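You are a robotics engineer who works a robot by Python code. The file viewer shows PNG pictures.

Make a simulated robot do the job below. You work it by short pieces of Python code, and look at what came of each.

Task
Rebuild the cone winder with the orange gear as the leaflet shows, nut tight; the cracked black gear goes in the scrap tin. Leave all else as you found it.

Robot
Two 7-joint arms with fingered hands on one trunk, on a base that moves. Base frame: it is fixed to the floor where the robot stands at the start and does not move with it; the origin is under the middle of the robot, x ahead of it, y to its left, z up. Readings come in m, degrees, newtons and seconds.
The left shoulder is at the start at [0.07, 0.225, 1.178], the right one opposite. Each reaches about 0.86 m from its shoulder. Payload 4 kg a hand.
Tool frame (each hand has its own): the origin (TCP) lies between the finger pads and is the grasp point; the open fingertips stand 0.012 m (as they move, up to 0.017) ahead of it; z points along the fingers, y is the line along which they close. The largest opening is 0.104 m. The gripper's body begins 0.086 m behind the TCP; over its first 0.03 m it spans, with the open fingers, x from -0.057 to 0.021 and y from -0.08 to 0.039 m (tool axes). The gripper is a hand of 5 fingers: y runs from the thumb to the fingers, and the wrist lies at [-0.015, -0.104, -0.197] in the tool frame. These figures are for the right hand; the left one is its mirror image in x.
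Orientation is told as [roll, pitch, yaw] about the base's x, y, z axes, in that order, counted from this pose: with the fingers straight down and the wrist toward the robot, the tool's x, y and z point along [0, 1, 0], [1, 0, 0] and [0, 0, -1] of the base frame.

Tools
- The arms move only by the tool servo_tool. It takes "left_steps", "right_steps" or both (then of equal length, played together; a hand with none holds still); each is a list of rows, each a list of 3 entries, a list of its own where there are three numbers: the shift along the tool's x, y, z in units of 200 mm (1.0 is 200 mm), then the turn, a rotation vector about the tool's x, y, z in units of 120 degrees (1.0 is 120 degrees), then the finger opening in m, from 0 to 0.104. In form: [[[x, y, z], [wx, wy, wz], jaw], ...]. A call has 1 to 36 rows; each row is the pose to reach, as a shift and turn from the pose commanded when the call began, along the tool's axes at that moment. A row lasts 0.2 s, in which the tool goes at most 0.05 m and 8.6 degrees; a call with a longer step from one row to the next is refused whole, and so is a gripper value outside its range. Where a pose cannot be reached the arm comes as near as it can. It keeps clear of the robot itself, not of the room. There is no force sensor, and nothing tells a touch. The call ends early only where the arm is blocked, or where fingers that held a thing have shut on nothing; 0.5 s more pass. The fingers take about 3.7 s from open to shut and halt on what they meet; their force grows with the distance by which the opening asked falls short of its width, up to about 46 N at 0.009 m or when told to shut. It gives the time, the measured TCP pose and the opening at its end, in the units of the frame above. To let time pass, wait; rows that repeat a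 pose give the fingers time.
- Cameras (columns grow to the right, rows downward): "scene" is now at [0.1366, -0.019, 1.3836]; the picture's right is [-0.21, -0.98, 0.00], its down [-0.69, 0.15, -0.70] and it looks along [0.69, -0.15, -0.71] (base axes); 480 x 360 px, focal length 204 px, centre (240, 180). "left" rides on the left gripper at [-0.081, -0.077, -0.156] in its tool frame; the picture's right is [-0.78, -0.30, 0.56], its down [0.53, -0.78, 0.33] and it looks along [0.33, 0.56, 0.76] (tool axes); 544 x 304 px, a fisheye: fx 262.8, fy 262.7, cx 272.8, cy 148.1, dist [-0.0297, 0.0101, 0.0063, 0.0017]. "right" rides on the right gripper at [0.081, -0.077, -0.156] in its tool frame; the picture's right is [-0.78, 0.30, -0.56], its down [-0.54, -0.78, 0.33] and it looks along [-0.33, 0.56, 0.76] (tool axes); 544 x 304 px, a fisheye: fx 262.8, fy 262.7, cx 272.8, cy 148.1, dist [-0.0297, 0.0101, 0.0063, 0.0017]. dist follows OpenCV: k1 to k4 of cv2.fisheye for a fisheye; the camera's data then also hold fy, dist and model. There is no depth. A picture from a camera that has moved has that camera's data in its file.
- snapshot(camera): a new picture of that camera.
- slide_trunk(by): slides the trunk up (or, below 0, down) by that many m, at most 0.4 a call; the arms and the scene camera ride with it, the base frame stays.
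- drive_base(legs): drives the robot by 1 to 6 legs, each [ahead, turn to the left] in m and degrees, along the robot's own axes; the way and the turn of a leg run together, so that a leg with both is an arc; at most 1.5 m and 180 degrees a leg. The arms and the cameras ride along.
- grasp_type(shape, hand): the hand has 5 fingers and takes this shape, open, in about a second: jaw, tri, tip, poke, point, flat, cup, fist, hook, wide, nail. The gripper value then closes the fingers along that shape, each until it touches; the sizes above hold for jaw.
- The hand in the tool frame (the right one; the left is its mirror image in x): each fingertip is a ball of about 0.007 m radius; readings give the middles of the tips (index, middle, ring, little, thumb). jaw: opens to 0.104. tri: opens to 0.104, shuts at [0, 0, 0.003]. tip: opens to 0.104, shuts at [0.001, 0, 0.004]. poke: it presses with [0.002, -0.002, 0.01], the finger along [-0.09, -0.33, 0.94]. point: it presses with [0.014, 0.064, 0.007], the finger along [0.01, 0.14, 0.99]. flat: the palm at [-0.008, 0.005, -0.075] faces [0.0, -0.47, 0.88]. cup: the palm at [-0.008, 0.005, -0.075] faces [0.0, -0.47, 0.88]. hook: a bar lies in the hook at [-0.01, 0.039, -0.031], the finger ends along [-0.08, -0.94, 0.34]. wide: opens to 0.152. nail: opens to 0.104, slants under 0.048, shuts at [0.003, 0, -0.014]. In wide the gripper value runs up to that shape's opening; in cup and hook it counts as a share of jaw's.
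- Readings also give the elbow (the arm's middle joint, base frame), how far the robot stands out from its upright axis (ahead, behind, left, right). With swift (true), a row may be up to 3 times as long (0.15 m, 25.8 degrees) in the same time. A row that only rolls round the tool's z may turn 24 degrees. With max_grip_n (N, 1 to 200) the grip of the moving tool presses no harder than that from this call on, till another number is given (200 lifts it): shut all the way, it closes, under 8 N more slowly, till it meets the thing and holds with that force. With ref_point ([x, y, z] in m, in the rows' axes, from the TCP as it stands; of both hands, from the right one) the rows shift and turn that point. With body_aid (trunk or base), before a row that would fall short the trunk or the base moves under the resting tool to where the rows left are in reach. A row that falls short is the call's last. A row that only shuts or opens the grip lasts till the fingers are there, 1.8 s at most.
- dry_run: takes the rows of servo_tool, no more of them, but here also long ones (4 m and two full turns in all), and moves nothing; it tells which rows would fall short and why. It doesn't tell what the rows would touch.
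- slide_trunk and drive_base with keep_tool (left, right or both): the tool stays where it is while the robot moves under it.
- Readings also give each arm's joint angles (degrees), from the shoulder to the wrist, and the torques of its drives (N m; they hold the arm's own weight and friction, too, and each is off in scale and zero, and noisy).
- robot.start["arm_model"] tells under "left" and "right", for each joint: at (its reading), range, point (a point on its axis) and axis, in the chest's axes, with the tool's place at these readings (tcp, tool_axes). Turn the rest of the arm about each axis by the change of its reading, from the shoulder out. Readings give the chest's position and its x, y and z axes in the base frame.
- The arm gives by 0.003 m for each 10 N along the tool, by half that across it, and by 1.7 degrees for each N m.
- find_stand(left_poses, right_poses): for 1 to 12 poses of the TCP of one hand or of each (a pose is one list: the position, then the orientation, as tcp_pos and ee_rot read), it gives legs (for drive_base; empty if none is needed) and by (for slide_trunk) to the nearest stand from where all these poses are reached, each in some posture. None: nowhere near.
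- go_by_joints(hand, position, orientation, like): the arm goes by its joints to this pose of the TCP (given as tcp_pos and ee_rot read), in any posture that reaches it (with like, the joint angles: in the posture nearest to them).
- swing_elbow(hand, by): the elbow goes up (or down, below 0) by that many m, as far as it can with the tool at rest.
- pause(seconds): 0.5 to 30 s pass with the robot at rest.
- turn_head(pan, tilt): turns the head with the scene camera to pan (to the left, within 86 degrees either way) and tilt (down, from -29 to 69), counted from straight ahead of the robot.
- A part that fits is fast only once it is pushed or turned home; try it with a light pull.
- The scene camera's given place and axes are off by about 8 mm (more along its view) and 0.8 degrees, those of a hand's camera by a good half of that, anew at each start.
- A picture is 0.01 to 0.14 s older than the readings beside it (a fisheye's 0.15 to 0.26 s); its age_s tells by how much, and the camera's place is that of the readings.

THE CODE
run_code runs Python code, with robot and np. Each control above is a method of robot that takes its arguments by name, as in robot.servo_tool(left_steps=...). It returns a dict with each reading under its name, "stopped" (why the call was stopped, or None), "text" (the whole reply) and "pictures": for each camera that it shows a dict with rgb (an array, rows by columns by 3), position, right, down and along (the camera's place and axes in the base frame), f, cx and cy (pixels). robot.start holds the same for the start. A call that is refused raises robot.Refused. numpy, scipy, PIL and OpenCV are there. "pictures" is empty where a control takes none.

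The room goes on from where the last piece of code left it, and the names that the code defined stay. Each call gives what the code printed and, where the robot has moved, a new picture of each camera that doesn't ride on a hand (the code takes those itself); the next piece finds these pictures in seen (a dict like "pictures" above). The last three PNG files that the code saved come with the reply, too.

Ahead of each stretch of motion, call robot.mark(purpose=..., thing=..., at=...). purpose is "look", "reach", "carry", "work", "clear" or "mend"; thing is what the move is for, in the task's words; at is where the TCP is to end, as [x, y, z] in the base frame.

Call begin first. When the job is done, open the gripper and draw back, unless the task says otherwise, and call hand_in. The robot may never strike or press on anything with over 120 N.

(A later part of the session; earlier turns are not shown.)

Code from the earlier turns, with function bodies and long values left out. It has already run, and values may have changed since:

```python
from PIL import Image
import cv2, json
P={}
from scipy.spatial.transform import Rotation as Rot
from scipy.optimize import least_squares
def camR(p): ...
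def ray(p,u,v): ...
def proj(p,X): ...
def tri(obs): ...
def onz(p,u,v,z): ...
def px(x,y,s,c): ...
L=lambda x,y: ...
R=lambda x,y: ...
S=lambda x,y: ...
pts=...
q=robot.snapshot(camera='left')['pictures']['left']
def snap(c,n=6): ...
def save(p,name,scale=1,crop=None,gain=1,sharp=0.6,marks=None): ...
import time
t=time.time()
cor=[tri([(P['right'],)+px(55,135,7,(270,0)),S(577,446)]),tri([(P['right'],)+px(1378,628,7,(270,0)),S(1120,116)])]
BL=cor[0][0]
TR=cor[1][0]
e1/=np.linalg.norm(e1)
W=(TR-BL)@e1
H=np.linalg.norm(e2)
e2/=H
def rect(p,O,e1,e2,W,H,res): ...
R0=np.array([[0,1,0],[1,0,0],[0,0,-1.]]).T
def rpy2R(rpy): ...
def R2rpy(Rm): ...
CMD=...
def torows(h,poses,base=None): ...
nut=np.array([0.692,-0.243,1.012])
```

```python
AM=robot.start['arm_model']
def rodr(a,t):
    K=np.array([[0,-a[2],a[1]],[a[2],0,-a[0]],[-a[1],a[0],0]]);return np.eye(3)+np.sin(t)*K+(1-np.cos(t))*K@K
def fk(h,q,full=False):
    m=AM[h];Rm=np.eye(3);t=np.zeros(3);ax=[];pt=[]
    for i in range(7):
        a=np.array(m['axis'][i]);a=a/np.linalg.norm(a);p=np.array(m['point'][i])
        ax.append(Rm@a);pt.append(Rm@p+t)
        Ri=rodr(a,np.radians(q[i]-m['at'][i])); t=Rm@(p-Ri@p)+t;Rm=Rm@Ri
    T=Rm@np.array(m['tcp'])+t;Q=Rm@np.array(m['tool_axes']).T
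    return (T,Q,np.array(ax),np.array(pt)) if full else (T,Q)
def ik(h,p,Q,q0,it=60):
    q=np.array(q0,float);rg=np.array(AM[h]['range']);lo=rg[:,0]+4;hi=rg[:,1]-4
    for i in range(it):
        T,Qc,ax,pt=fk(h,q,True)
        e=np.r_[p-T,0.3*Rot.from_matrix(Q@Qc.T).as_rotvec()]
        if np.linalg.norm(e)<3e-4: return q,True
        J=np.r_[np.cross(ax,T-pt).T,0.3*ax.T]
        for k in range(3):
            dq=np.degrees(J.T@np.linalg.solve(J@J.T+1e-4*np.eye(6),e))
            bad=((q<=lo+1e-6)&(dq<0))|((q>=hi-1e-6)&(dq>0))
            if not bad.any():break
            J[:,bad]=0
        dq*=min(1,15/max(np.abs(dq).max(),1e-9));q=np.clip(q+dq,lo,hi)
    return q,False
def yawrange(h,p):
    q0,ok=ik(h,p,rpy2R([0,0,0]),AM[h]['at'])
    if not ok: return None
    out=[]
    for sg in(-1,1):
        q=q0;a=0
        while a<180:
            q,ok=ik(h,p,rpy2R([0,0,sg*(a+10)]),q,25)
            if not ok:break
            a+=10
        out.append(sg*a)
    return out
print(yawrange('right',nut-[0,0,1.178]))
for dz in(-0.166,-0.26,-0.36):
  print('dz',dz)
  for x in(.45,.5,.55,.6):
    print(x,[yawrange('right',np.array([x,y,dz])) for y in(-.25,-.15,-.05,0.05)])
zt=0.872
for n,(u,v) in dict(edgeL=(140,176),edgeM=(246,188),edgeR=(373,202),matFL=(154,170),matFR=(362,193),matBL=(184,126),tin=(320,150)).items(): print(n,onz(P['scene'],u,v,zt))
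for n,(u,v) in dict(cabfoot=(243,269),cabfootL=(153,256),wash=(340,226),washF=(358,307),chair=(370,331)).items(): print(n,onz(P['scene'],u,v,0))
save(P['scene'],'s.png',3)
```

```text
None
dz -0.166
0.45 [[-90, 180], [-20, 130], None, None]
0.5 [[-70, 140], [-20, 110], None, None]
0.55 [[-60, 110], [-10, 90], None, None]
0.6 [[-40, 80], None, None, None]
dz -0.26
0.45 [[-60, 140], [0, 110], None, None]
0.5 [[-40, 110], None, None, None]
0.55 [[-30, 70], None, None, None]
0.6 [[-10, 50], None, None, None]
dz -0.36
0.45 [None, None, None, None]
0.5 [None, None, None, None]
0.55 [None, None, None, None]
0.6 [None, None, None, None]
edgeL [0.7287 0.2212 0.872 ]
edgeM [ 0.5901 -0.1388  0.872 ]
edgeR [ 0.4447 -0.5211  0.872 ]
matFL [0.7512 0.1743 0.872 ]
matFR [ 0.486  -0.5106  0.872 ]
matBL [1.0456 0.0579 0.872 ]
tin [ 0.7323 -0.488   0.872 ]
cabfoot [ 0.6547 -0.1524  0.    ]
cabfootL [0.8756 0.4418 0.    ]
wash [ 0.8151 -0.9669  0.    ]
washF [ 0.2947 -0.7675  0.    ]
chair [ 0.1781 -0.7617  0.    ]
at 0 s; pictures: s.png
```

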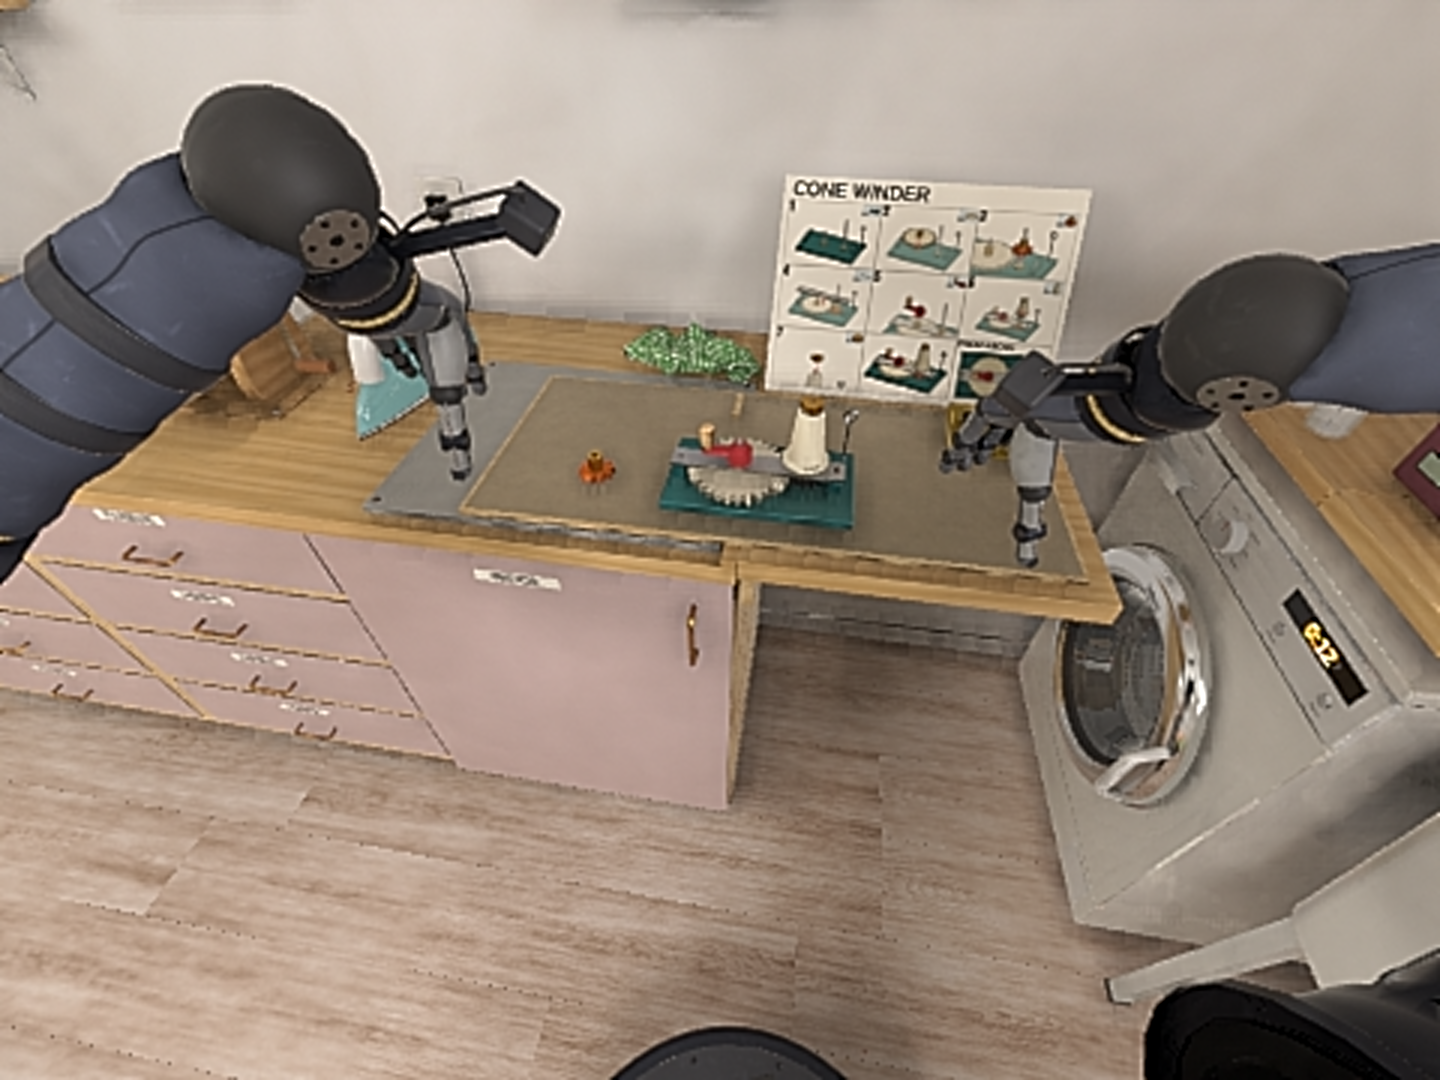

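```python
seed=np.array(AM['left']['at'])
def yawrange(h,p,tilt=[0,0],y0=0):
    q0,ok=ik(h,p,rpy2R(tilt+[y0]),seed)
    if not ok: return None
    out=[]
    for sg in(-1,1):
        q=q0;a=0
        while a<180:
            q,ok=ik(h,p,rpy2R(tilt+[y0+sg*(a+10)]),q,25)
            if not ok:break
            a+=10
        out.append(y0+sg*a)
    return out
print(yawrange('right',nut-[0,0,1.178]))
for dz in(-0.07,-0.166,-0.28,-0.38):
  print('dz',dz)
  for x in(.45,.5,.55,.6):
    print(x,[yawrange('right',np.array([x,y,dz])) for y in(-.3,-.15,-.05,0.05,0.15)])
```

```text
[-100, 80]
dz -0.07
0.45 [[-130, 180], [-120, 180], [-120, 180], [-100, 180], [-40, 160]]
0.5 [[-130, 160], [-130, 180], [-120, 180], [-90, 170], [-40, 140]]
0.55 [[-130, 140], [-130, 150], [-110, 150], [-80, 140], [-30, 120]]
0.6 [[-120, 120], [-110, 130], [-100, 130], [-60, 120], [-20, 100]]
dz -0.166
0.45 [[-110, 180], [-110, 180], [-110, 180], [-90, 180], [-40, 170]]
0.5 [[-130, 180], [-120, 180], [-120, 180], [-100, 180], [-40, 150]]
0.55 [[-140, 180], [-130, 180], [-120, 180], [-90, 160], [-30, 130]]
0.6 [[-140, 130], [-130, 150], [-110, 140], [-70, 120], [-20, 100]]
dz -0.28
0.45 [[-100, 180], [-80, 180], [-70, 180], [-70, 180], [-40, 170]]
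0.5 [[-110, 180], [-90, 180], [-100, 180], [-100, 180], [-40, 150]]
0.55 [[-120, 180], [-120, 180], [-120, 180], [-90, 150], [-30, 120]]
0.6 [[-160, 140], [-140, 150], [-120, 140], [-70, 120], [-20, 100]]
dz -0.38
0.45 [[-100, 180], [-80, 180], [-80, 180], [-80, 180], [-40, 160]]
0.5 [[-120, 180], [-100, 180], [-90, 180], [-100, 180], [-30, 130]]
0.55 [[-130, 180], [-110, 180], [-110, 180], [-80, 140], [-20, 110]]
0.6 [[-150, 110], [-130, 130], [-100, 120], [-60, 110], [-10, 90]]
at 0 s; pictures: none, as the robot has not moved
```

```python
robot.mark(purpose='reach',thing='cone winder',at=[0.543,-0.496,1.047])
r=robot.drive_base(legs=[[0.235,-21]]);print(r['text'])
r=robot.turn_head(pan=0,tilt=48);print(r['text']);ST=r
P0=dict(P)
for c in P: P[c]=snap(c,4)
save(P['scene'],'s.png',5,(100,70,380,250))
save(P['left'],'l.png',2.5)
save(P['right'],'r.png',2.5)
```

```text
clock: 2.4
left_tcp_pos: [0.8019, -0.1559, 1.1039]
left_ee_rot: [-0.1, 0.1, -20.9]
left_width: 0.1037
left_shape: jaw
left_fingertips: [[-0.0056, 0.0575, 0.0035], [0.0114, 0.0592, 0.0037], [0.028, 0.0603, 0.0002], [0.043, 0.0573, -0.0197], [-0.0013, -0.0587, 0.0024]]
left_joint angles: [83.7, 28.4, -59.2, 101.6, 54.2, -102.2, 58.8]
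left_joint torques: [17.42, -1.08, 7.06, 1.98, -0.84, 0.79, 0.05]
left_elbow: [0.7058, 0.1675, 1.1527]
right_tcp_pos: [0.5419, -0.4949, 1.0459]
right_ee_rot: [0.1, 0.1, -20.9]
right_width: 0.1035
right_shape: jaw
right_fingertips: [[0.0056, 0.0577, 0.0032], [-0.0108, 0.0591, 0.0038], [-0.028, 0.0595, -0.0005], [-0.043, 0.0574, -0.0185], [0.0005, -0.059, 0.0018]]
right_joint angles: [-10.5, 118.6, 11.4, 130.3, 78.8, -47.9, 59.6]
right_joint torques: [7.18, 8.79, 5.84, -4.41, -0.54, 0.4, 0.05]
right_elbow: [0.1574, -0.5639, 1.3328]
trunk travel left (down, up): [-0.673, 0.267]
robot x, y, heading: [0.227, -0.041, -21.0]
stands out: [0.653, 0.27, 0.442, 0.594]
chest position: [0.2275, -0.0424, 1.1765]
chest axes: [[0.9337, -0.358, 0.0006], [0.358, 0.9337, -0.0001], [-0.0005, 0.0003, 1.0]]
head pan, tilt: [-12.3, 45.3]
clock: 3.5
left_tcp_pos: [0.8035, -0.1549, 1.1038]
left_ee_rot: [0.1, 0.0, -20.9]
left_width: 0.1037
left_shape: jaw
left_fingertips: [[-0.0056, 0.0575, 0.0035], [0.0114, 0.0592, 0.0037], [0.028, 0.0603, 0.0002], [0.043, 0.0573, -0.0197], [-0.0013, -0.0587, 0.0024]]
left_joint angles: [83.7, 28.4, -59.2, 101.6, 54.1, -102.2, 58.8]
left_joint torques: [17.22, -0.47, 7.19, 2.38, -0.75, 0.69, 0.09]
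left_elbow: [0.7058, 0.1675, 1.1527]
right_tcp_pos: [0.5423, -0.4954, 1.0456]
right_ee_rot: [0.1, 0.1, -21.0]
right_width: 0.1035
right_shape: jaw
right_fingertips: [[0.0056, 0.0577, 0.0032], [-0.0108, 0.0591, 0.0038], [-0.028, 0.0595, -0.0005], [-0.043, 0.0574, -0.0185], [0.0005, -0.059, 0.0018]]
right_joint angles: [-10.5, 118.6, 11.4, 130.3, 78.8, -47.9, 59.6]
right_joint torques: [7.21, 8.95, 6.0, -4.58, -0.55, 0.45, 0.01]
right_elbow: [0.1543, -0.5605, 1.3312]
trunk travel left (down, up): [-0.673, 0.267]
robot x, y, heading: [0.227, -0.041, -21.0]
stands out: [0.653, 0.27, 0.442, 0.594]
chest position: [0.228, -0.0428, 1.1764]
chest axes: [[0.9337, -0.3582, -0.0001], [0.3582, 0.9337, 0.0001], [0.0, -0.0001, 1.0]]
head pan, tilt: [0.0, 48.1]
at 3 s; pictures: scene, s.png, l.png, r.png
```

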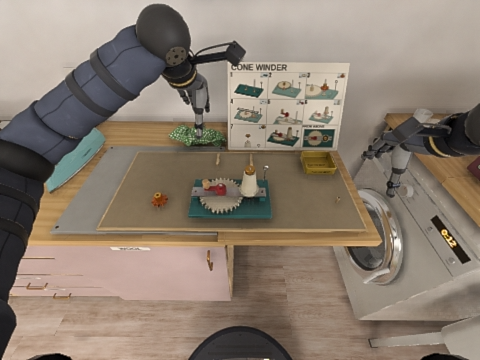

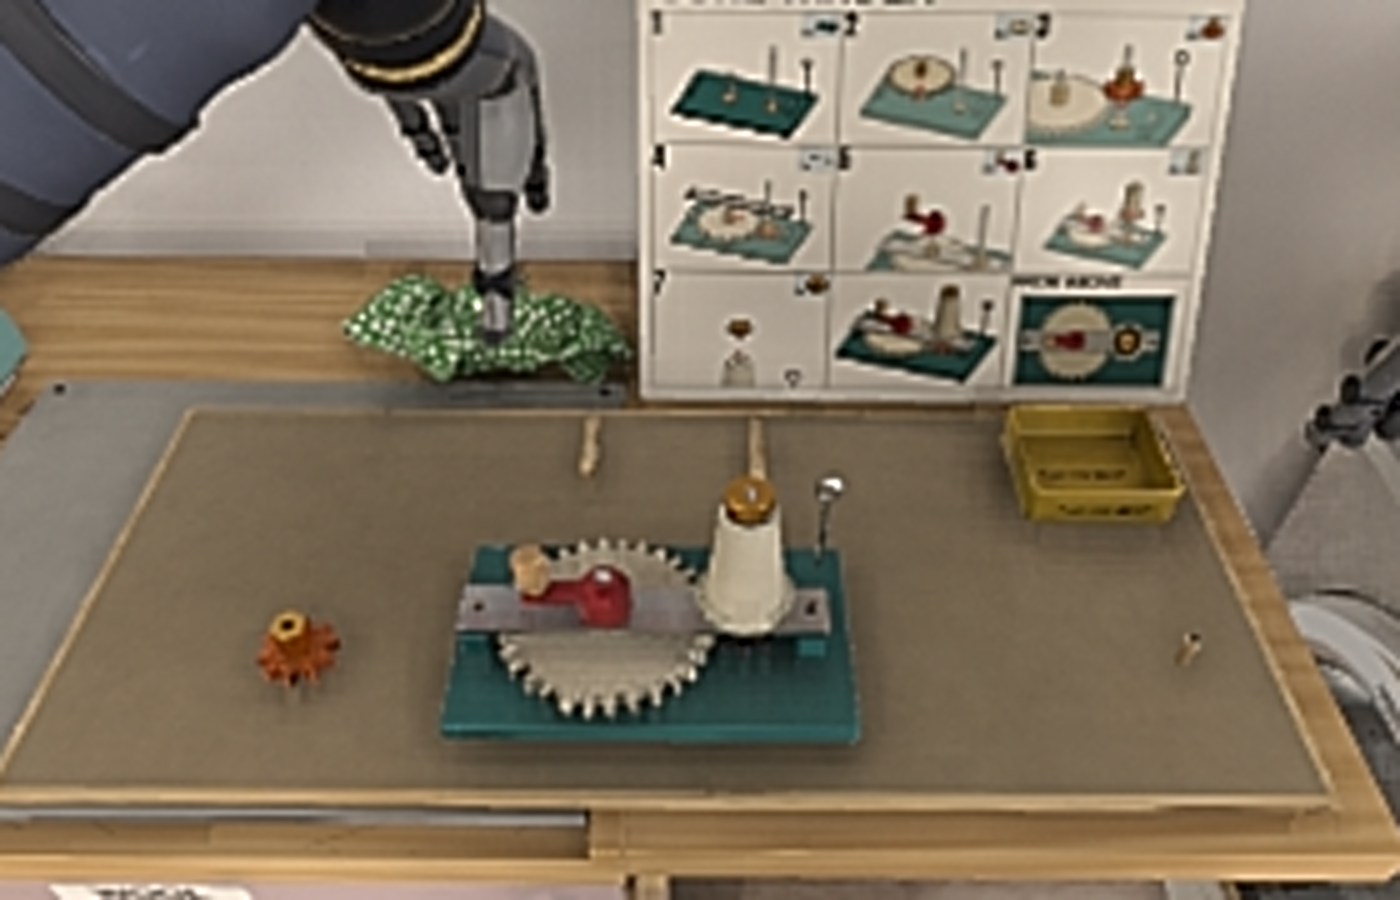

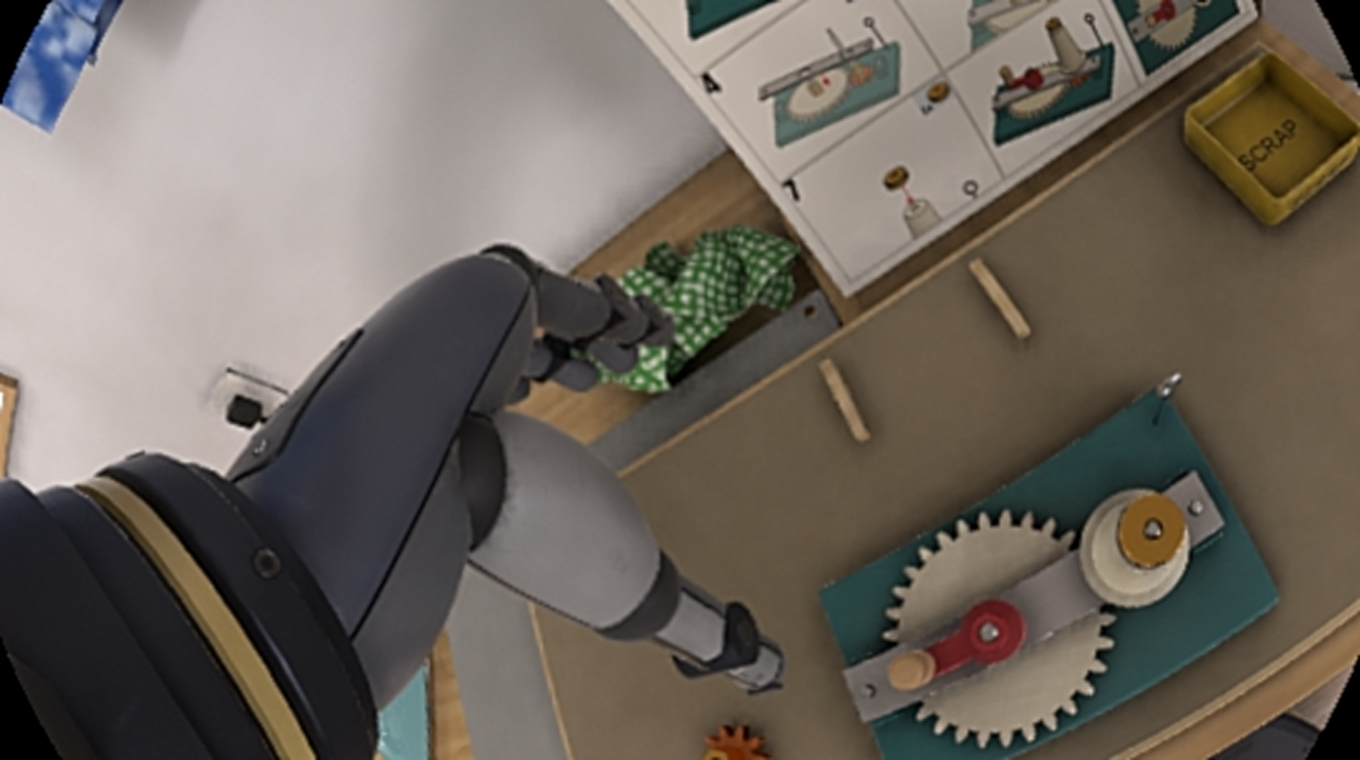

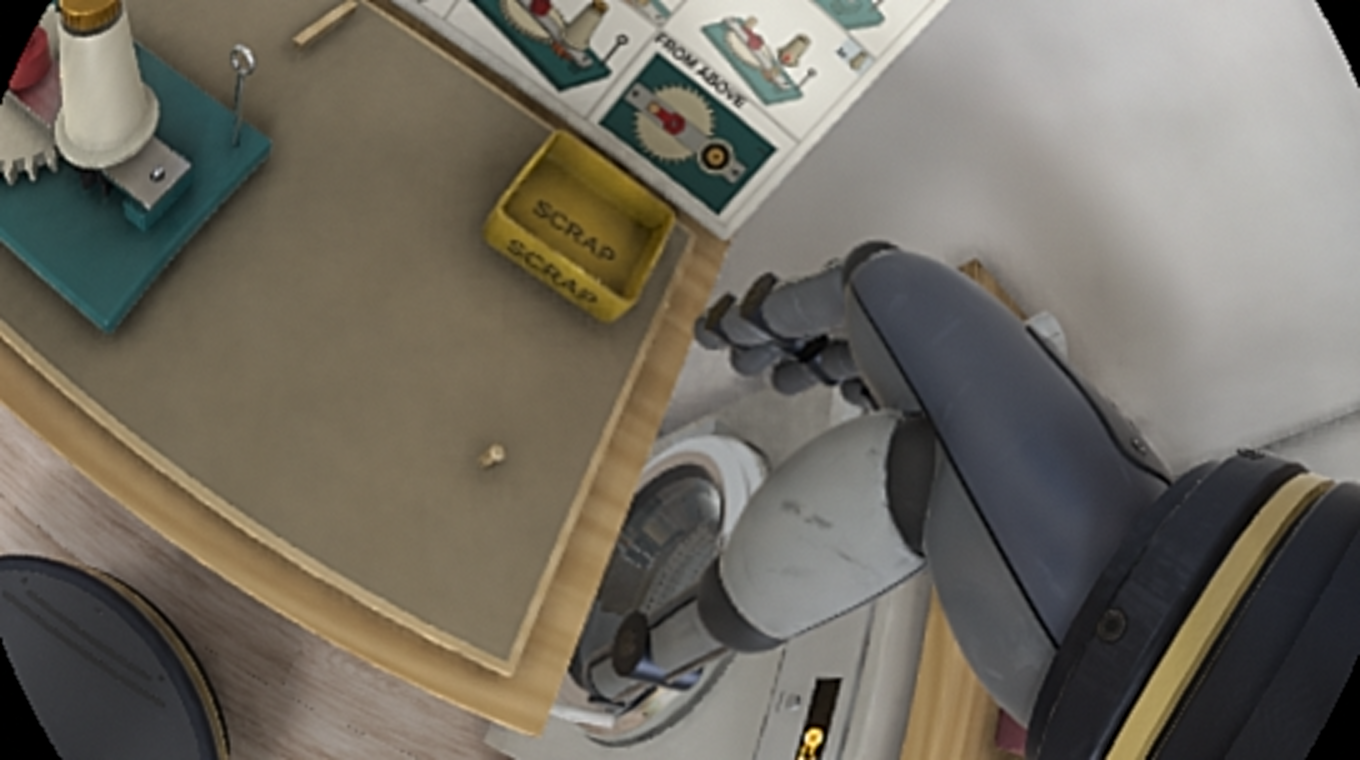

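```python
P1=dict(P)
save(P['left'],'l.png',7,(310,140,530,304),1.2)
save(P['right'],'r.png',9,(0,0,150,140),1.2)
save(P['scene'],'s.png',10,(140,145,290,230),1.1)
for c in P: print(c,P[c]['position'],camR(P[c]).T)
```

```text
scene [ 0.3557 -0.0906  1.3794] [[-0.3579 -0.9338 -0.0001]
 [-0.6947  0.2663 -0.6682]
 [ 0.624  -0.2391 -0.744 ]]
left [ 0.7016 -0.204   1.2607] [[-0.5541 -0.6189 -0.5567]
 [-0.534   0.7773 -0.3327]
 [ 0.6386  0.1129 -0.7612]]
right [ 0.4997 -0.3923  1.2021] [[-0.0013 -0.8311  0.5561]
 [-0.9165 -0.2215 -0.3332]
 [ 0.4001 -0.5101 -0.7614]]
at 3 s; pictures: l.png, r.png, s.png
```

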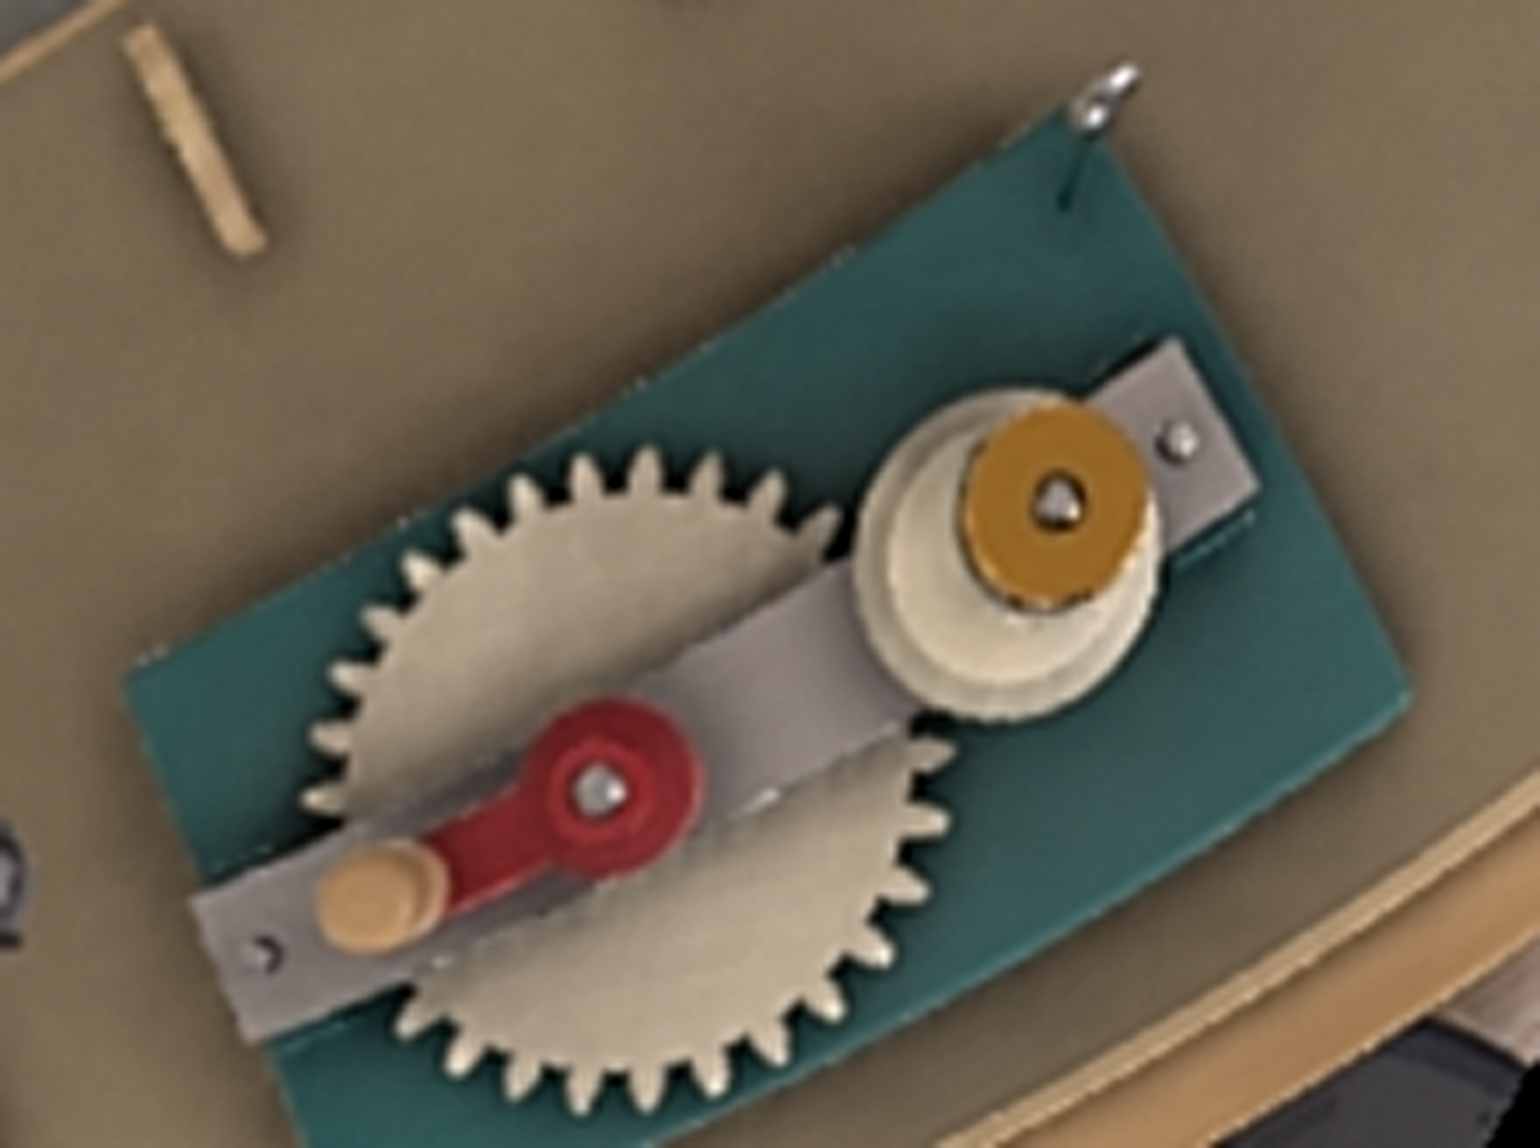

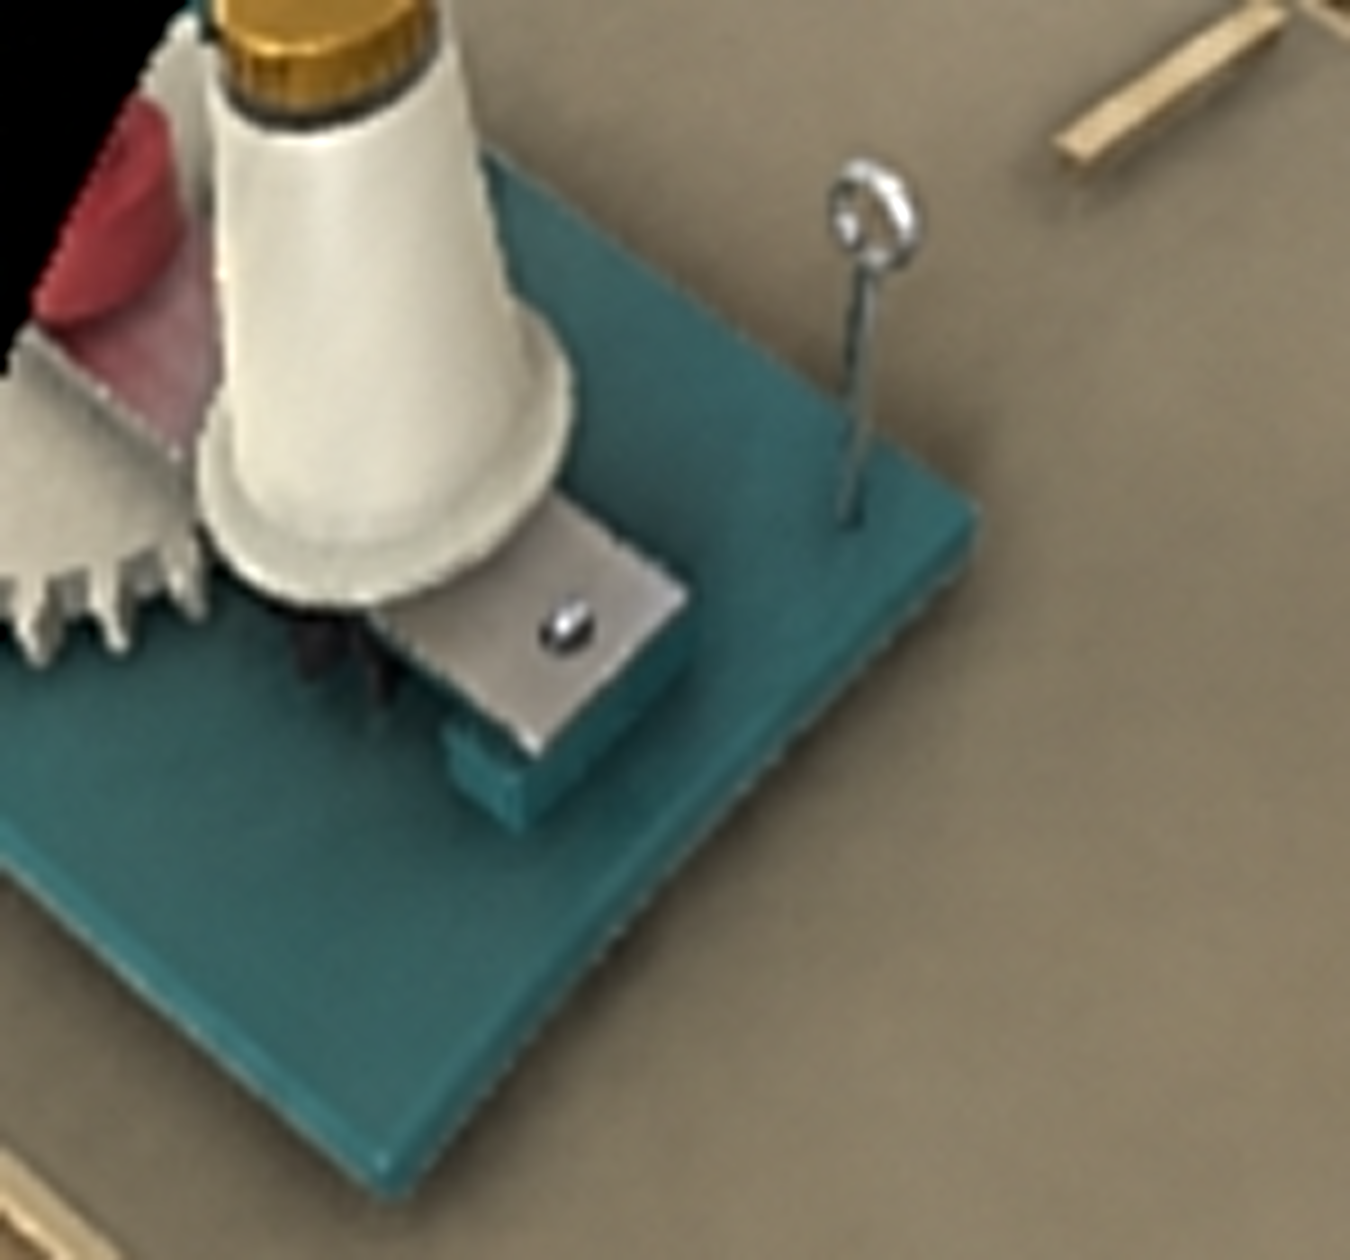

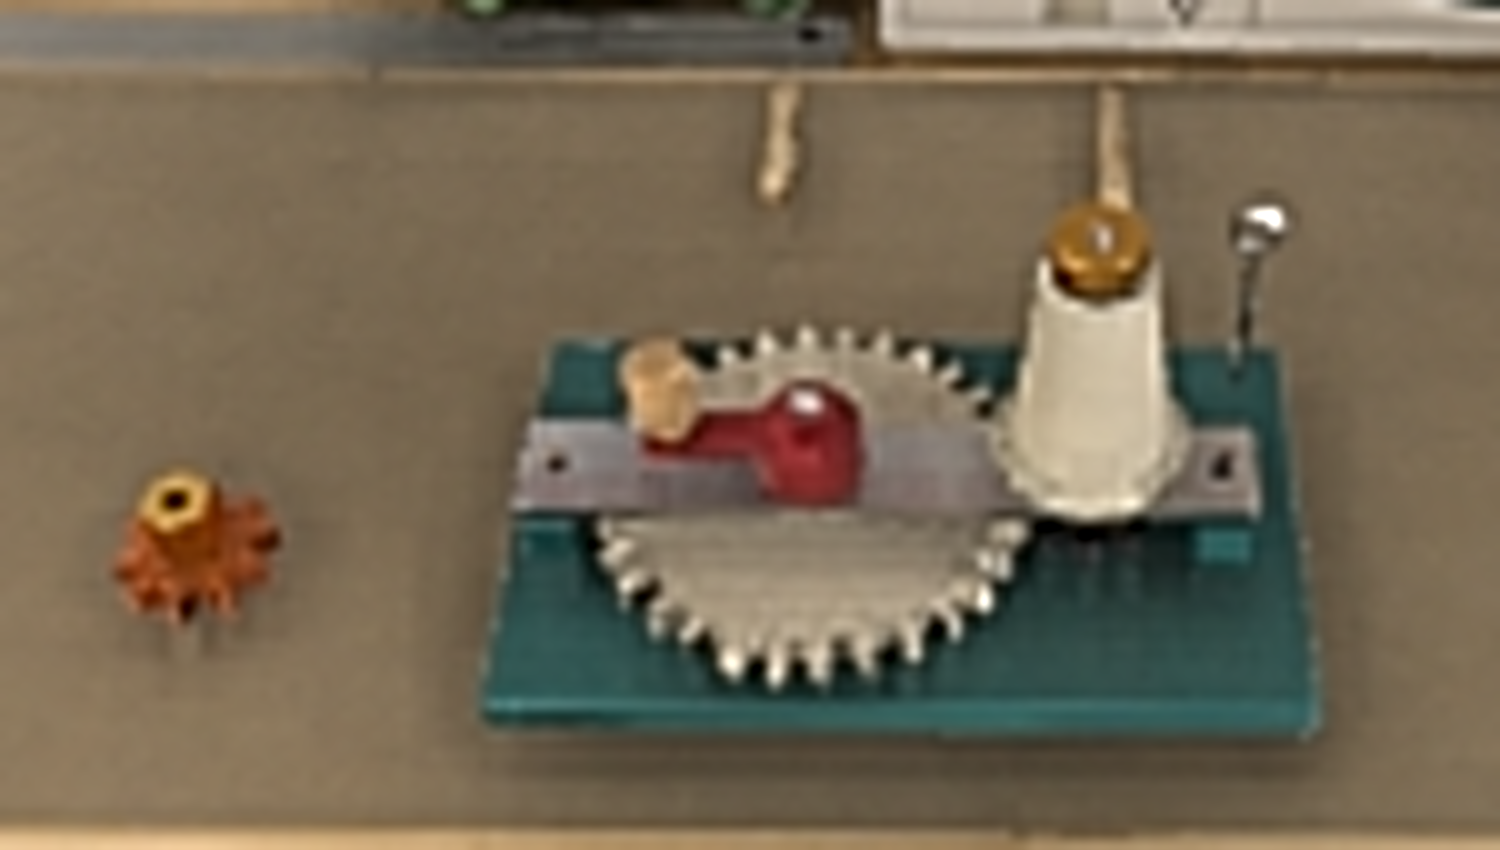

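```python
RW=Rot.from_euler('z',-21,degrees=True).as_matrix()  # work frame -> base
toW=lambda X:np.asarray(X,float)@RW
toB=lambda X:np.asarray(X,float)@RW.T
V={};OBS=[];MOUNT={c:np.zeros(6) for c in P};VN={};PT={}
def addview(n,p): V[n]=p;return n
def cam(n,mount=None,vn=None):
    p=V[n];m=(mount or MOUNT)[p['cam']];e=(vn or VN).get(n,np.zeros(6))
    if 'R0' not in p: p['R0']=RW.T@camR(p)
    Rc=p['R0'];q=dict(p);q['position']=toW(p['position'])+Rc@m[:3]+e[:3]
    q['R']=Rc@Rot.from_rotvec(m[3:]+e[3:]).as_matrix();return q
_camR=camR
def camR(p): return p['R'] if 'R' in p else _camR(p)
for c in P: addview(c[0]+'0',P0[c]);addview(c[0]+'1',P1[c])
def ob(v,s,c,sig=0.35,**kw):
    global OBS
    for k,(x,y) in kw.items():
        OBS=[o for o in OBS if not(o[0]==v and o[1]==k)]
        OBS.append((v,k,np.array(px(x,y,s,c)),sig))
ob('l0',7,(320,0),ax=(849,259),bFL=(612,716),bFR=(1485,490),bBL=(467,293),pFR=(1352,267),pBR=(1292,175),pFL=(548,480),pBL=(514,383),og=(158,594),hL=(570,415),hR=(1290,224))
ob('r0',8,(130,0),ax=(682,99),bFL=(118,82),bFR=(763,915),pFR=(953,690),pBR=(1050,630),nut=(1114,163),bBR=(1173,645),hR=(974,619))
ob('s0',5,(140,40),0.5,og=(291,556),bFL=(401,632),bFR=(721,670),hR=(694,582))
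ob('l1',7,(310,140),ax=(599,791),bFR=(1414,694),bBL=(120,682),pFR=(1260,485),pBR=(1174,336),pFL=(250,1046),pBL=(190,902),nut=(1058,499),hL=(263,954),hR=(1178,442),eyeb=(1064,208))
ob('r1',9,(0,0),bFR=(385,1170),bBR=(980,510),pFR=(535,757),pBR=(690,594),hR=(566,630),eyeb=(847,524))
ob('s1',10,(140,145),0.4,og=(175,500),ax=(805,402),bFL=(480,708),bFR=(1322,716),bBL=(553,342),bBR=(1279,347),hL=(556,463),hR=(1222,468),pFL=(511,508),pFR=(1262,513),nut=(1100,240))
EXTRA=[]
def bundle(verbose=True):
    global MOUNT,VN
    names=sorted({o[1] for o in OBS if sum(q[1]==o[1] for q in OBS)>1});obs=[o for o in OBS if o[1] in names];views=sorted({o[0] for o in obs})
    for k in names:
        if k not in PT: PT[k]=tri([(cam(o[0]),*o[2]) for o in obs if o[1]==k])[0]
    cs=list(MOUNT)
    x0=np.r_[np.concatenate([MOUNT[c] for c in cs]),np.concatenate([VN.get(v,np.zeros(6)) for v in views]),np.concatenate([PT[k] for k in names])]
    def un(x):
        a=18;b=a+6*len(views)
        return dict(zip(cs,x[:a].reshape(-1,6))),dict(zip(views,x[a:b].reshape(-1,6))),dict(zip(names,x[b:].reshape(-1,3)))
    byv={v:[o for o in obs if o[0]==v] for v in views}
    def f(x):
        m,vn,pt=un(x);r=[]
        for v in views:
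            o=byv[v];r.append(((proj(cam(v,m,vn),np.array([pt[q[1]] for q in o]))-np.array([q[2] for q in o]))/np.array([q[3] for q in o])[:,None]).ravel())
        for c in cs: r.append(m[c]/(np.array([.005,.005,.008,.01,.01,.01])*(1 if c=='scene' else .6)))
        for v in views: r.append(vn[v]/np.array([.0005]*3+[.001]*3))
        for g in EXTRA: r.append(np.atleast_1d(g(pt,m)))
        return np.concatenate(r)
    s=least_squares(f,x0,x_scale=1e-3,loss='soft_l1',f_scale=2,max_nfev=15)
    MOUNT,vn,pt=un(s.x);VN.update(vn);PT.update(pt)
    sd=un(np.sqrt(np.diag(np.linalg.inv(s.jac.T@s.jac))))
    if verbose:
        for c in cs: print(c,MOUNT[c],'+-',sd[0][c])
        for k in names: print(k,PT[k],'+-',sd[2][k],{o[0]:np.round(proj(cam(o[0]),PT[k])-o[2],1).tolist() for o in obs if o[1]==k and np.abs(proj(cam(o[0]),PT[k])-o[2]).max()>0.6})
        print('rms',np.sqrt(np.mean(s.fun[:2*len(obs)]**2)))
EXTRA.append(lambda pt,m:np.r_[[(pt[k][2]-pt['bFL'][2])/.0003 for k in('bFR','bBL','bBR')],[(pt[k][2]-pt['pFL'][2])/.0003 for k in('pFR','pBL','pBR')]])
bundle()
```

```text
scene [-0.0025  0.0004  0.0006 -0.002  -0.0006 -0.0035] +- [0.0033 0.0033 0.0033 0.005  0.005  0.0038]
left [ 0.0001  0.001  -0.003   0.0045 -0.      0.0015] +- [0.0024 0.0021 0.0032 0.0035 0.0033 0.0028]
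right [0.0009 0.0007 0.0012 0.0029 0.0055 0.0018] +- [0.0022 0.002  0.0029 0.0041 0.0041 0.0035]
ax [0.7368 0.1029 0.9419] +- [0.0028 0.0026 0.0035] {'l0': [0.1, -0.6]}
bBL [0.806  0.192  0.8915] +- [0.0033 0.0031 0.0035] {}
bBR [ 0.8054 -0.0415  0.8915] +- [0.0029 0.0024 0.0035] {}
bFL [0.669  0.1907 0.8915] +- [0.0029 0.0029 0.0035] {'r0': [0.4, -0.6]}
bFR [ 0.6676 -0.041   0.8916] +- [0.0024 0.0022 0.0035] {}
eyeb [ 0.7881 -0.0272  0.8933] +- [0.0028 0.0023 0.0036] {}
hL [0.7376 0.178  0.9141] +- [0.003  0.0029 0.0036] {}
hR [ 0.7358 -0.0177  0.9148] +- [0.0026 0.0023 0.0035] {}
nut [0.7361 0.0216 1.0083] +- [0.0026 0.0023 0.0032] {}
og [0.7321 0.2909 0.9025] +- [0.0051 0.0036 0.0061] {}
pBL [0.7533 0.1884 0.9132] +- [0.003  0.003  0.0034] {}
pBR [ 0.7523 -0.0277  0.9133] +- [0.0026 0.0023 0.0034] {}
pFL [0.7215 0.1881 0.9132] +- [0.0029 0.0029 0.0034] {}
pFR [ 0.72   -0.0277  0.9133] +- [0.0025 0.0022 0.0034] {}
rms 0.5851872570056549
at 3 s; pictures: none, as the robot has not moved
```

```python
from scipy.spatial.transform import Slerp
def Qw(yaw=0,roll=0,pitch=0): return rpy2R([roll,pitch,yaw])
def meas(h,r=None):
    r=r or ST
    return toW(r[h+'_tcp_pos']),RW.T@rpy2R(r[h+'_ee_rot'])
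CMD={h:[*meas(h),0.104] for h in('left','right')}
CMD['left'][0]=toW([0.8027,-0.1554,1.104]);CMD['left'][1]=Qw();CMD['right'][1]=Qw()
LOG=[]
def status(h,r=None):
    r=r or ST;p,Q=meas(h,r)
    print(h,'t',r['clock'],'pos',p,'rpy',R2rpy(Q).round(1),'err mm',((p-CMD[h][0])*1e3).round(1),'rot',Rot.from_matrix(Q@CMD[h][1].T).as_rotvec(degrees=True).round(1),'w',r[h+'_width'],'stopped',r['stopped'],'\n   q',r[h+'_joint angles'],'tau',r[h+'_joint torques'])
def path(h,wps,v=0.03,w=7.0,start=None,ease=True,blend=0.0,nmin=1):
    """wps: (p,Q,width); smooth rows through them"""
    s=start or CMD[h];pts=[tuple(s)]
    for p,Q,g in wps:
        a=pts[-1];pts.append((a[0] if p is None else np.array(p,float),a[1] if Q is None else Q,a[2] if g is None else g))
    vs=np.broadcast_to(v,len(wps))
    d=[max(np.linalg.norm(b[0]-a[0])/vv,np.degrees(Rot.from_matrix(a[1].T@b[1]).magnitude())/w,abs(a[2]-b[2])/0.007,1e-3) for a,b,vv in zip(pts,pts[1:],vs)]
    T=np.r_[0,np.cumsum(d)];sl=Slerp(T,Rot.from_matrix([a[1] for a in pts]))
    n=max(nmin,int(np.ceil(T[-1]-1e-6)))
    wt=np.ones(n)
    if ease and n>=3: wt=np.r_[0.5,np.ones(n-1),0.5]
    ts=np.clip(np.cumsum(wt)/wt.sum()*T[-1],0,T[-1])
    Pp=np.array([a[0] for a in pts]);f=lambda t:np.array([np.interp(t,T,Pp[:,i]) for i in range(3)])
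    out=[]
    for t in ts:
        b=min(blend,t,T[-1]-t)
        out.append((np.mean([f(t+k*b) for k in np.linspace(-1,1,7)],0),sl(t).as_matrix(),float(np.interp(t,T,[a[2] for a in pts]))))
    return out
def play(left=None,right=None,free=False,quiet=False,**kw):
    global ST
    ps={h:list(p) for h,p in(('left',left),('right',right)) if p}
    n=max(len(p) for p in ps.values())
    for p in ps.values(): p+= [p[-1]]*(n-len(p))
    for i in range(0,n,36):
        r=robot.servo_tool(**{h+'_steps':torows(h,p[i:i+36]) for h,p in ps.items()},**kw);ST=r
        for h,p in ps.items(): CMD[h]=list(p[i:i+36][-1])
        LOG.append(({h:list(CMD[h]) for h in CMD},{k:v for k,v in r.items() if k!='pictures'}))
        extra=[k for k in r if k not in robot.start]
        if r['stopped'] or extra:
            print('!!',r['stopped'],{k:r[k] for k in extra})
            if r['stopped']:
                for h in ps: status(h)
                raise RuntimeError('stopped')
    for h in ps:
        if not quiet: status(h)
        if free:
            p,Q=meas(h);CMD[h][0]=CMD[h][0]+0.25*(p-CMD[h][0])
            CMD[h][1]=Rot.from_rotvec(0.25*Rot.from_matrix(Q@CMD[h][1].T).as_rotvec()).as_matrix()@CMD[h][1]
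    return r
def dry(h,poses): 
    r=robot.dry_run(**{h+'_steps':torows(h,poses)});print(r['text'].split('\n')[0])
chest=lambda:toW(ST['chest position'])
print(chest(),meas('right')[0],meas('left')[0])
q0=np.array(ST['right_joint angles'])
tp=np.array([0.725,-0.03,1.09])
for sd in (seed,[60,50,-40,120,60,-90,55]):
    q1,ok=ik('right',tp-chest(),Qw(-20),sd);print(q1,ok)
    for s in np.linspace(0,1,8):
        T,Q,ax,pt=fk('right',q0+s*(q1-q0),True);print(T+chest(),R2rpy(Q).round(),pt[3]+chest())
dry('left',[((0.83,0.22,0.985),Qw(-60),0.06)])
def fakecam(h,p,Q):
    v=h[0]+'1';c=cam(v);p1,Q1=REF[h];c=dict(c);c['position']=np.array(p)+Q@Q1.T@(c['position']-p1);c['R']=Q@Q1.T@c['R'];return c
REF={h:meas(h) for h in CMD}
for h in REF: print(REF[h][1].T@(toW(V[h[0]+'1']['position'])-REF[h][0]))
c=fakecam('left',(0.83,0.22,0.985),Qw(-60));print(c['position'],proj(c,[PT['nut'],PT['ax'],PT['hR'],PT['og'],PT['bFL']]))
```

```text
[0.2282 0.0418 1.1764] [ 0.6838 -0.2682  1.0456] [0.8056 0.1433 1.1038]
[  97.7676   26.1942  -77.8058  113.626    65.5252 -110.6995   98.769 ] True
[ 0.683  -0.2698  1.0452] [-0.  0.  0.] [ 0.3467 -0.4709  1.3317]
[ 0.6806 -0.3181  1.0412] [  9.   1. -16.] [ 0.3104 -0.5014  1.2651]
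[ 0.6843 -0.3184  1.0201] [ 18.   7. -25.] [ 0.3134 -0.513   1.1906]
[ 0.6992 -0.2764  1.0027] [ 24.  14. -27.] [ 0.3546 -0.5053  1.1288]
[ 0.7169 -0.2082  1.0028] [ 25.  18. -24.] [ 0.4224 -0.4789  1.0969]
[ 0.7272 -0.1341  1.0209] [ 21.  18. -21.] [ 0.4986 -0.4357  1.104 ]
[ 0.7281 -0.0715  1.0509] [ 12.  13. -20.] [ 0.5632 -0.3786  1.1492]
[ 0.725 -0.03   1.09 ] [  0.   0. -20.] [ 0.5993 -0.3113  1.2219]
[  98.3598   26.3076  -78.4515  113.6357   65.9544 -110.1804   99.03  ] True
[ 0.683  -0.2698  1.0452] [-0.  0.  0.] [ 0.3467 -0.4709  1.3317]
[ 0.6806 -0.3179  1.0413] [  9.   1. -16.] [ 0.3102 -0.5014  1.2652]
[ 0.6843 -0.3179  1.0202] [ 18.   7. -25.] [ 0.3133 -0.513   1.1908]
[ 0.6994 -0.2754  1.0031] [ 24.  14. -27.] [ 0.3546 -0.5054  1.1292]
[ 0.7169 -0.2069  1.0034] [ 25.  18. -24.] [ 0.4226 -0.479   1.0977]
[ 0.727  -0.1327  1.0216] [ 21.  18. -21.] [ 0.4988 -0.4359  1.1055]
[ 0.7278 -0.0706  1.0513] [ 12.  13. -20.] [ 0.5631 -0.379   1.1514]
[ 0.7249 -0.03    1.09  ] [  0.  -0. -20.] [ 0.5986 -0.3119  1.2248]
every row is in reach
[-0.0819 -0.0777 -0.157 ]
[ 0.0813 -0.077  -0.1562]
[0.7186 0.248  1.1439] [[371.4953 -32.5958]
 [400.979   74.3811]
 [391.5346  10.7666]
 [409.986  290.973 ]
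 [480.1618 177.9434]]
at 3 s; pictures: scene
```

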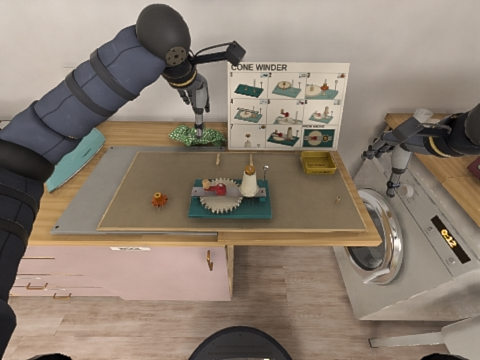

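```python
for tp_,yw,pt_,rl in [((0.84,0.22,1.03),-45,-30,0),((0.83,0.23,1.03),-35,-30,0),((0.83,0.23,1.02),-40,-25,-10),((0.82,0.23,1.02),-30,-25,-20),((0.83,0.22,1.01),-45,-25,0)]:
    Q=Qw(yw,rl,pt_);c=fakecam('left',tp_,Q);q,ok=ik('left',np.array(tp_)-chest(),Q,seed);T,_,_,pp=fk('left',q,True)
    print(tp_,yw,pt_,rl,c['position'],proj(c,[PT['nut'],PT['ax'],PT['hL'],PT['og']]).round().tolist(),ok,q.round(),'elbow',pp[3]+chest(),'wrist',pp[5]+chest())
```

```text
(0.84, 0.22, 1.03) -45 -30 0 [0.6766 0.2668 1.1276] [[462.0, 46.0], [472.0, 156.0], [457.0, 246.0], [404.0, 377.0]] True [ 58.  58. -53. 103.  86. -36. -11.] elbow [0.4661 0.5368 1.0864] wrist [0.7169 0.3643 1.1486]
(0.83, 0.23, 1.03) -35 -30 0 [0.6609 0.2477 1.1276] [[485.0, 46.0], [482.0, 163.0], [452.0, 253.0], [378.0, 371.0]] True [ 57.  61. -54. 111.  64. -35.  15.] elbow [0.4503 0.5481 1.0928] wrist [0.6836 0.3507 1.1486]
(0.83, 0.23, 1.02) -40 -25 -10 [0.6847 0.2819 1.141 ] [[457.0, 59.0], [453.0, 161.0], [431.0, 241.0], [376.0, 358.0]] True [ 55.  56. -47.  99.  92. -45. -11.] elbow [0.4665 0.5329 1.0759] wrist [0.7269 0.3805 1.1495]
(0.82, 0.23, 1.02) -30 -25 -20 [0.6807 0.2837 1.1471] [[467.0, 94.0], [443.0, 190.0], [407.0, 263.0], [334.0, 364.0]] True [ 51.  58. -45. 102.  92. -41.  -0.] elbow [0.4517 0.5398 1.071 ] wrist [0.7128 0.3861 1.1392]
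(0.83, 0.22, 1.01) -45 -25 0 [0.673  0.2604 1.1202] [[443.0, 25.0], [454.0, 136.0], [439.0, 228.0], [388.0, 360.0]] True [ 58.  57. -54. 104.  83. -40.  -8.] elbow [0.4678 0.5352 1.0846] wrist [0.7147 0.3565 1.1446]
at 3 s; pictures: none, as the robot has not moved
```

```python
def mark(pu,th,at): robot.mark(purpose=pu,thing=th,at=[float(x) for x in toB(at)])
LWAIT=(np.array([0.83,0.22,1.02]),Qw(-40,-5,-27))
mark('reach','crank',LWAIT[0])
play(left=path('left',[(*LWAIT,0.06)]),free=True)
tp=np.array([0.725,-0.03,1.09])
mark('reach','nut',tp)
q1,ok=ik('right',tp-chest(),Qw(-20),[80,30,-55,110,55,-100,80]);print(q1)
r=robot.go_by_joints(hand='right',position=toB(tp).tolist(),orientation=R2rpy(RW@Qw(-20)).tolist(),like=q1.tolist());ST=r
CMD['right']=[tp,Qw(-20),0.104];status('right')
r=robot.grasp_type(shape='tri',hand='right');ST=r;status('right');status('left');print(r['right_fingertips'],chest())
def look(c,name,n=4):
    addview(name,snap(c,n));V[name]['cmd']={h:list(CMD[h]) for h in CMD};V[name]['st']={k:v for k,v in ST.items() if k!='pictures'};return V[name]
look('left','l2');look('right','r2')
save(V['l2'],'l.png',2.5,marks=proj(cam('l2'),list(PT.values())));save(V['r2'],'r.png',2.5,marks=proj(cam('r2'),list(PT.values())))
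```

```text
!! None {"left joints allow a turn about the tool's z of": [170.0, -160.0]}
left t 5.6 pos [0.8312 0.2198 1.0196] rpy [ -4.9 -26.9 -39.8] err mm [ 1.2 -0.2 -0.4] rot [0.1 0.  0.2] w 0.0582 stopped None 
   q [54.0, 56.4, -48.0, 104.4, 81.1, -40.8, -3.1] tau [13.38, 4.28, 8.28, 3.63, 0.14, 1.52, 0.08]
[  97.3214   26.5683  -77.4998  114.1965   65.2905 -110.9536   98.7857]
right t 9.8 pos [ 0.7254 -0.0305  1.0885] rpy [ -0.1   0.1 -19.9] err mm [ 0.4 -0.5 -1.5] rot [-0.1  0.1  0.1] w 0.1035 stopped None 
   q [103.3, 27.3, -83.9, 113.9, 69.5, -105.8, 100.9] tau [13.91, 0.1, 6.61, -3.09, -0.83, -0.1, -0.02]
right t 10.7 pos [ 0.7251 -0.0303  1.0884] rpy [ -0.2   0.1 -19.9] err mm [ 0.1 -0.3 -1.6] rot [-0.2  0.2  0.1] w 0.102 stopped None 
   q [103.2, 27.3, -83.9, 113.9, 69.5, -105.8, 100.9] tau [13.94, 0.28, 6.33, -3.11, -0.79, -0.09, -0.04]
left t 10.7 pos [0.8311 0.2197 1.0196] rpy [ -5.  -26.9 -39.7] err mm [ 0.8 -0.2 -0.3] rot [0.  0.1 0.2] w 0.0582 stopped None 
   q [54.5, 56.5, -48.6, 104.5, 81.2, -40.7, -2.8] tau [13.44, 4.18, 8.05, 3.73, 0.08, 1.42, 0.1]
[[0.0089, 0.0578, 0.0032], [-0.0089, 0.059, 0.0032], [-0.025, -0.0074, -0.0504], [-0.0362, -0.0075, -0.056], [0.0005, -0.059, 0.0018]] [0.2277 0.0425 1.1772]
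at 11 s; pictures: scene, l.png, r.png
```

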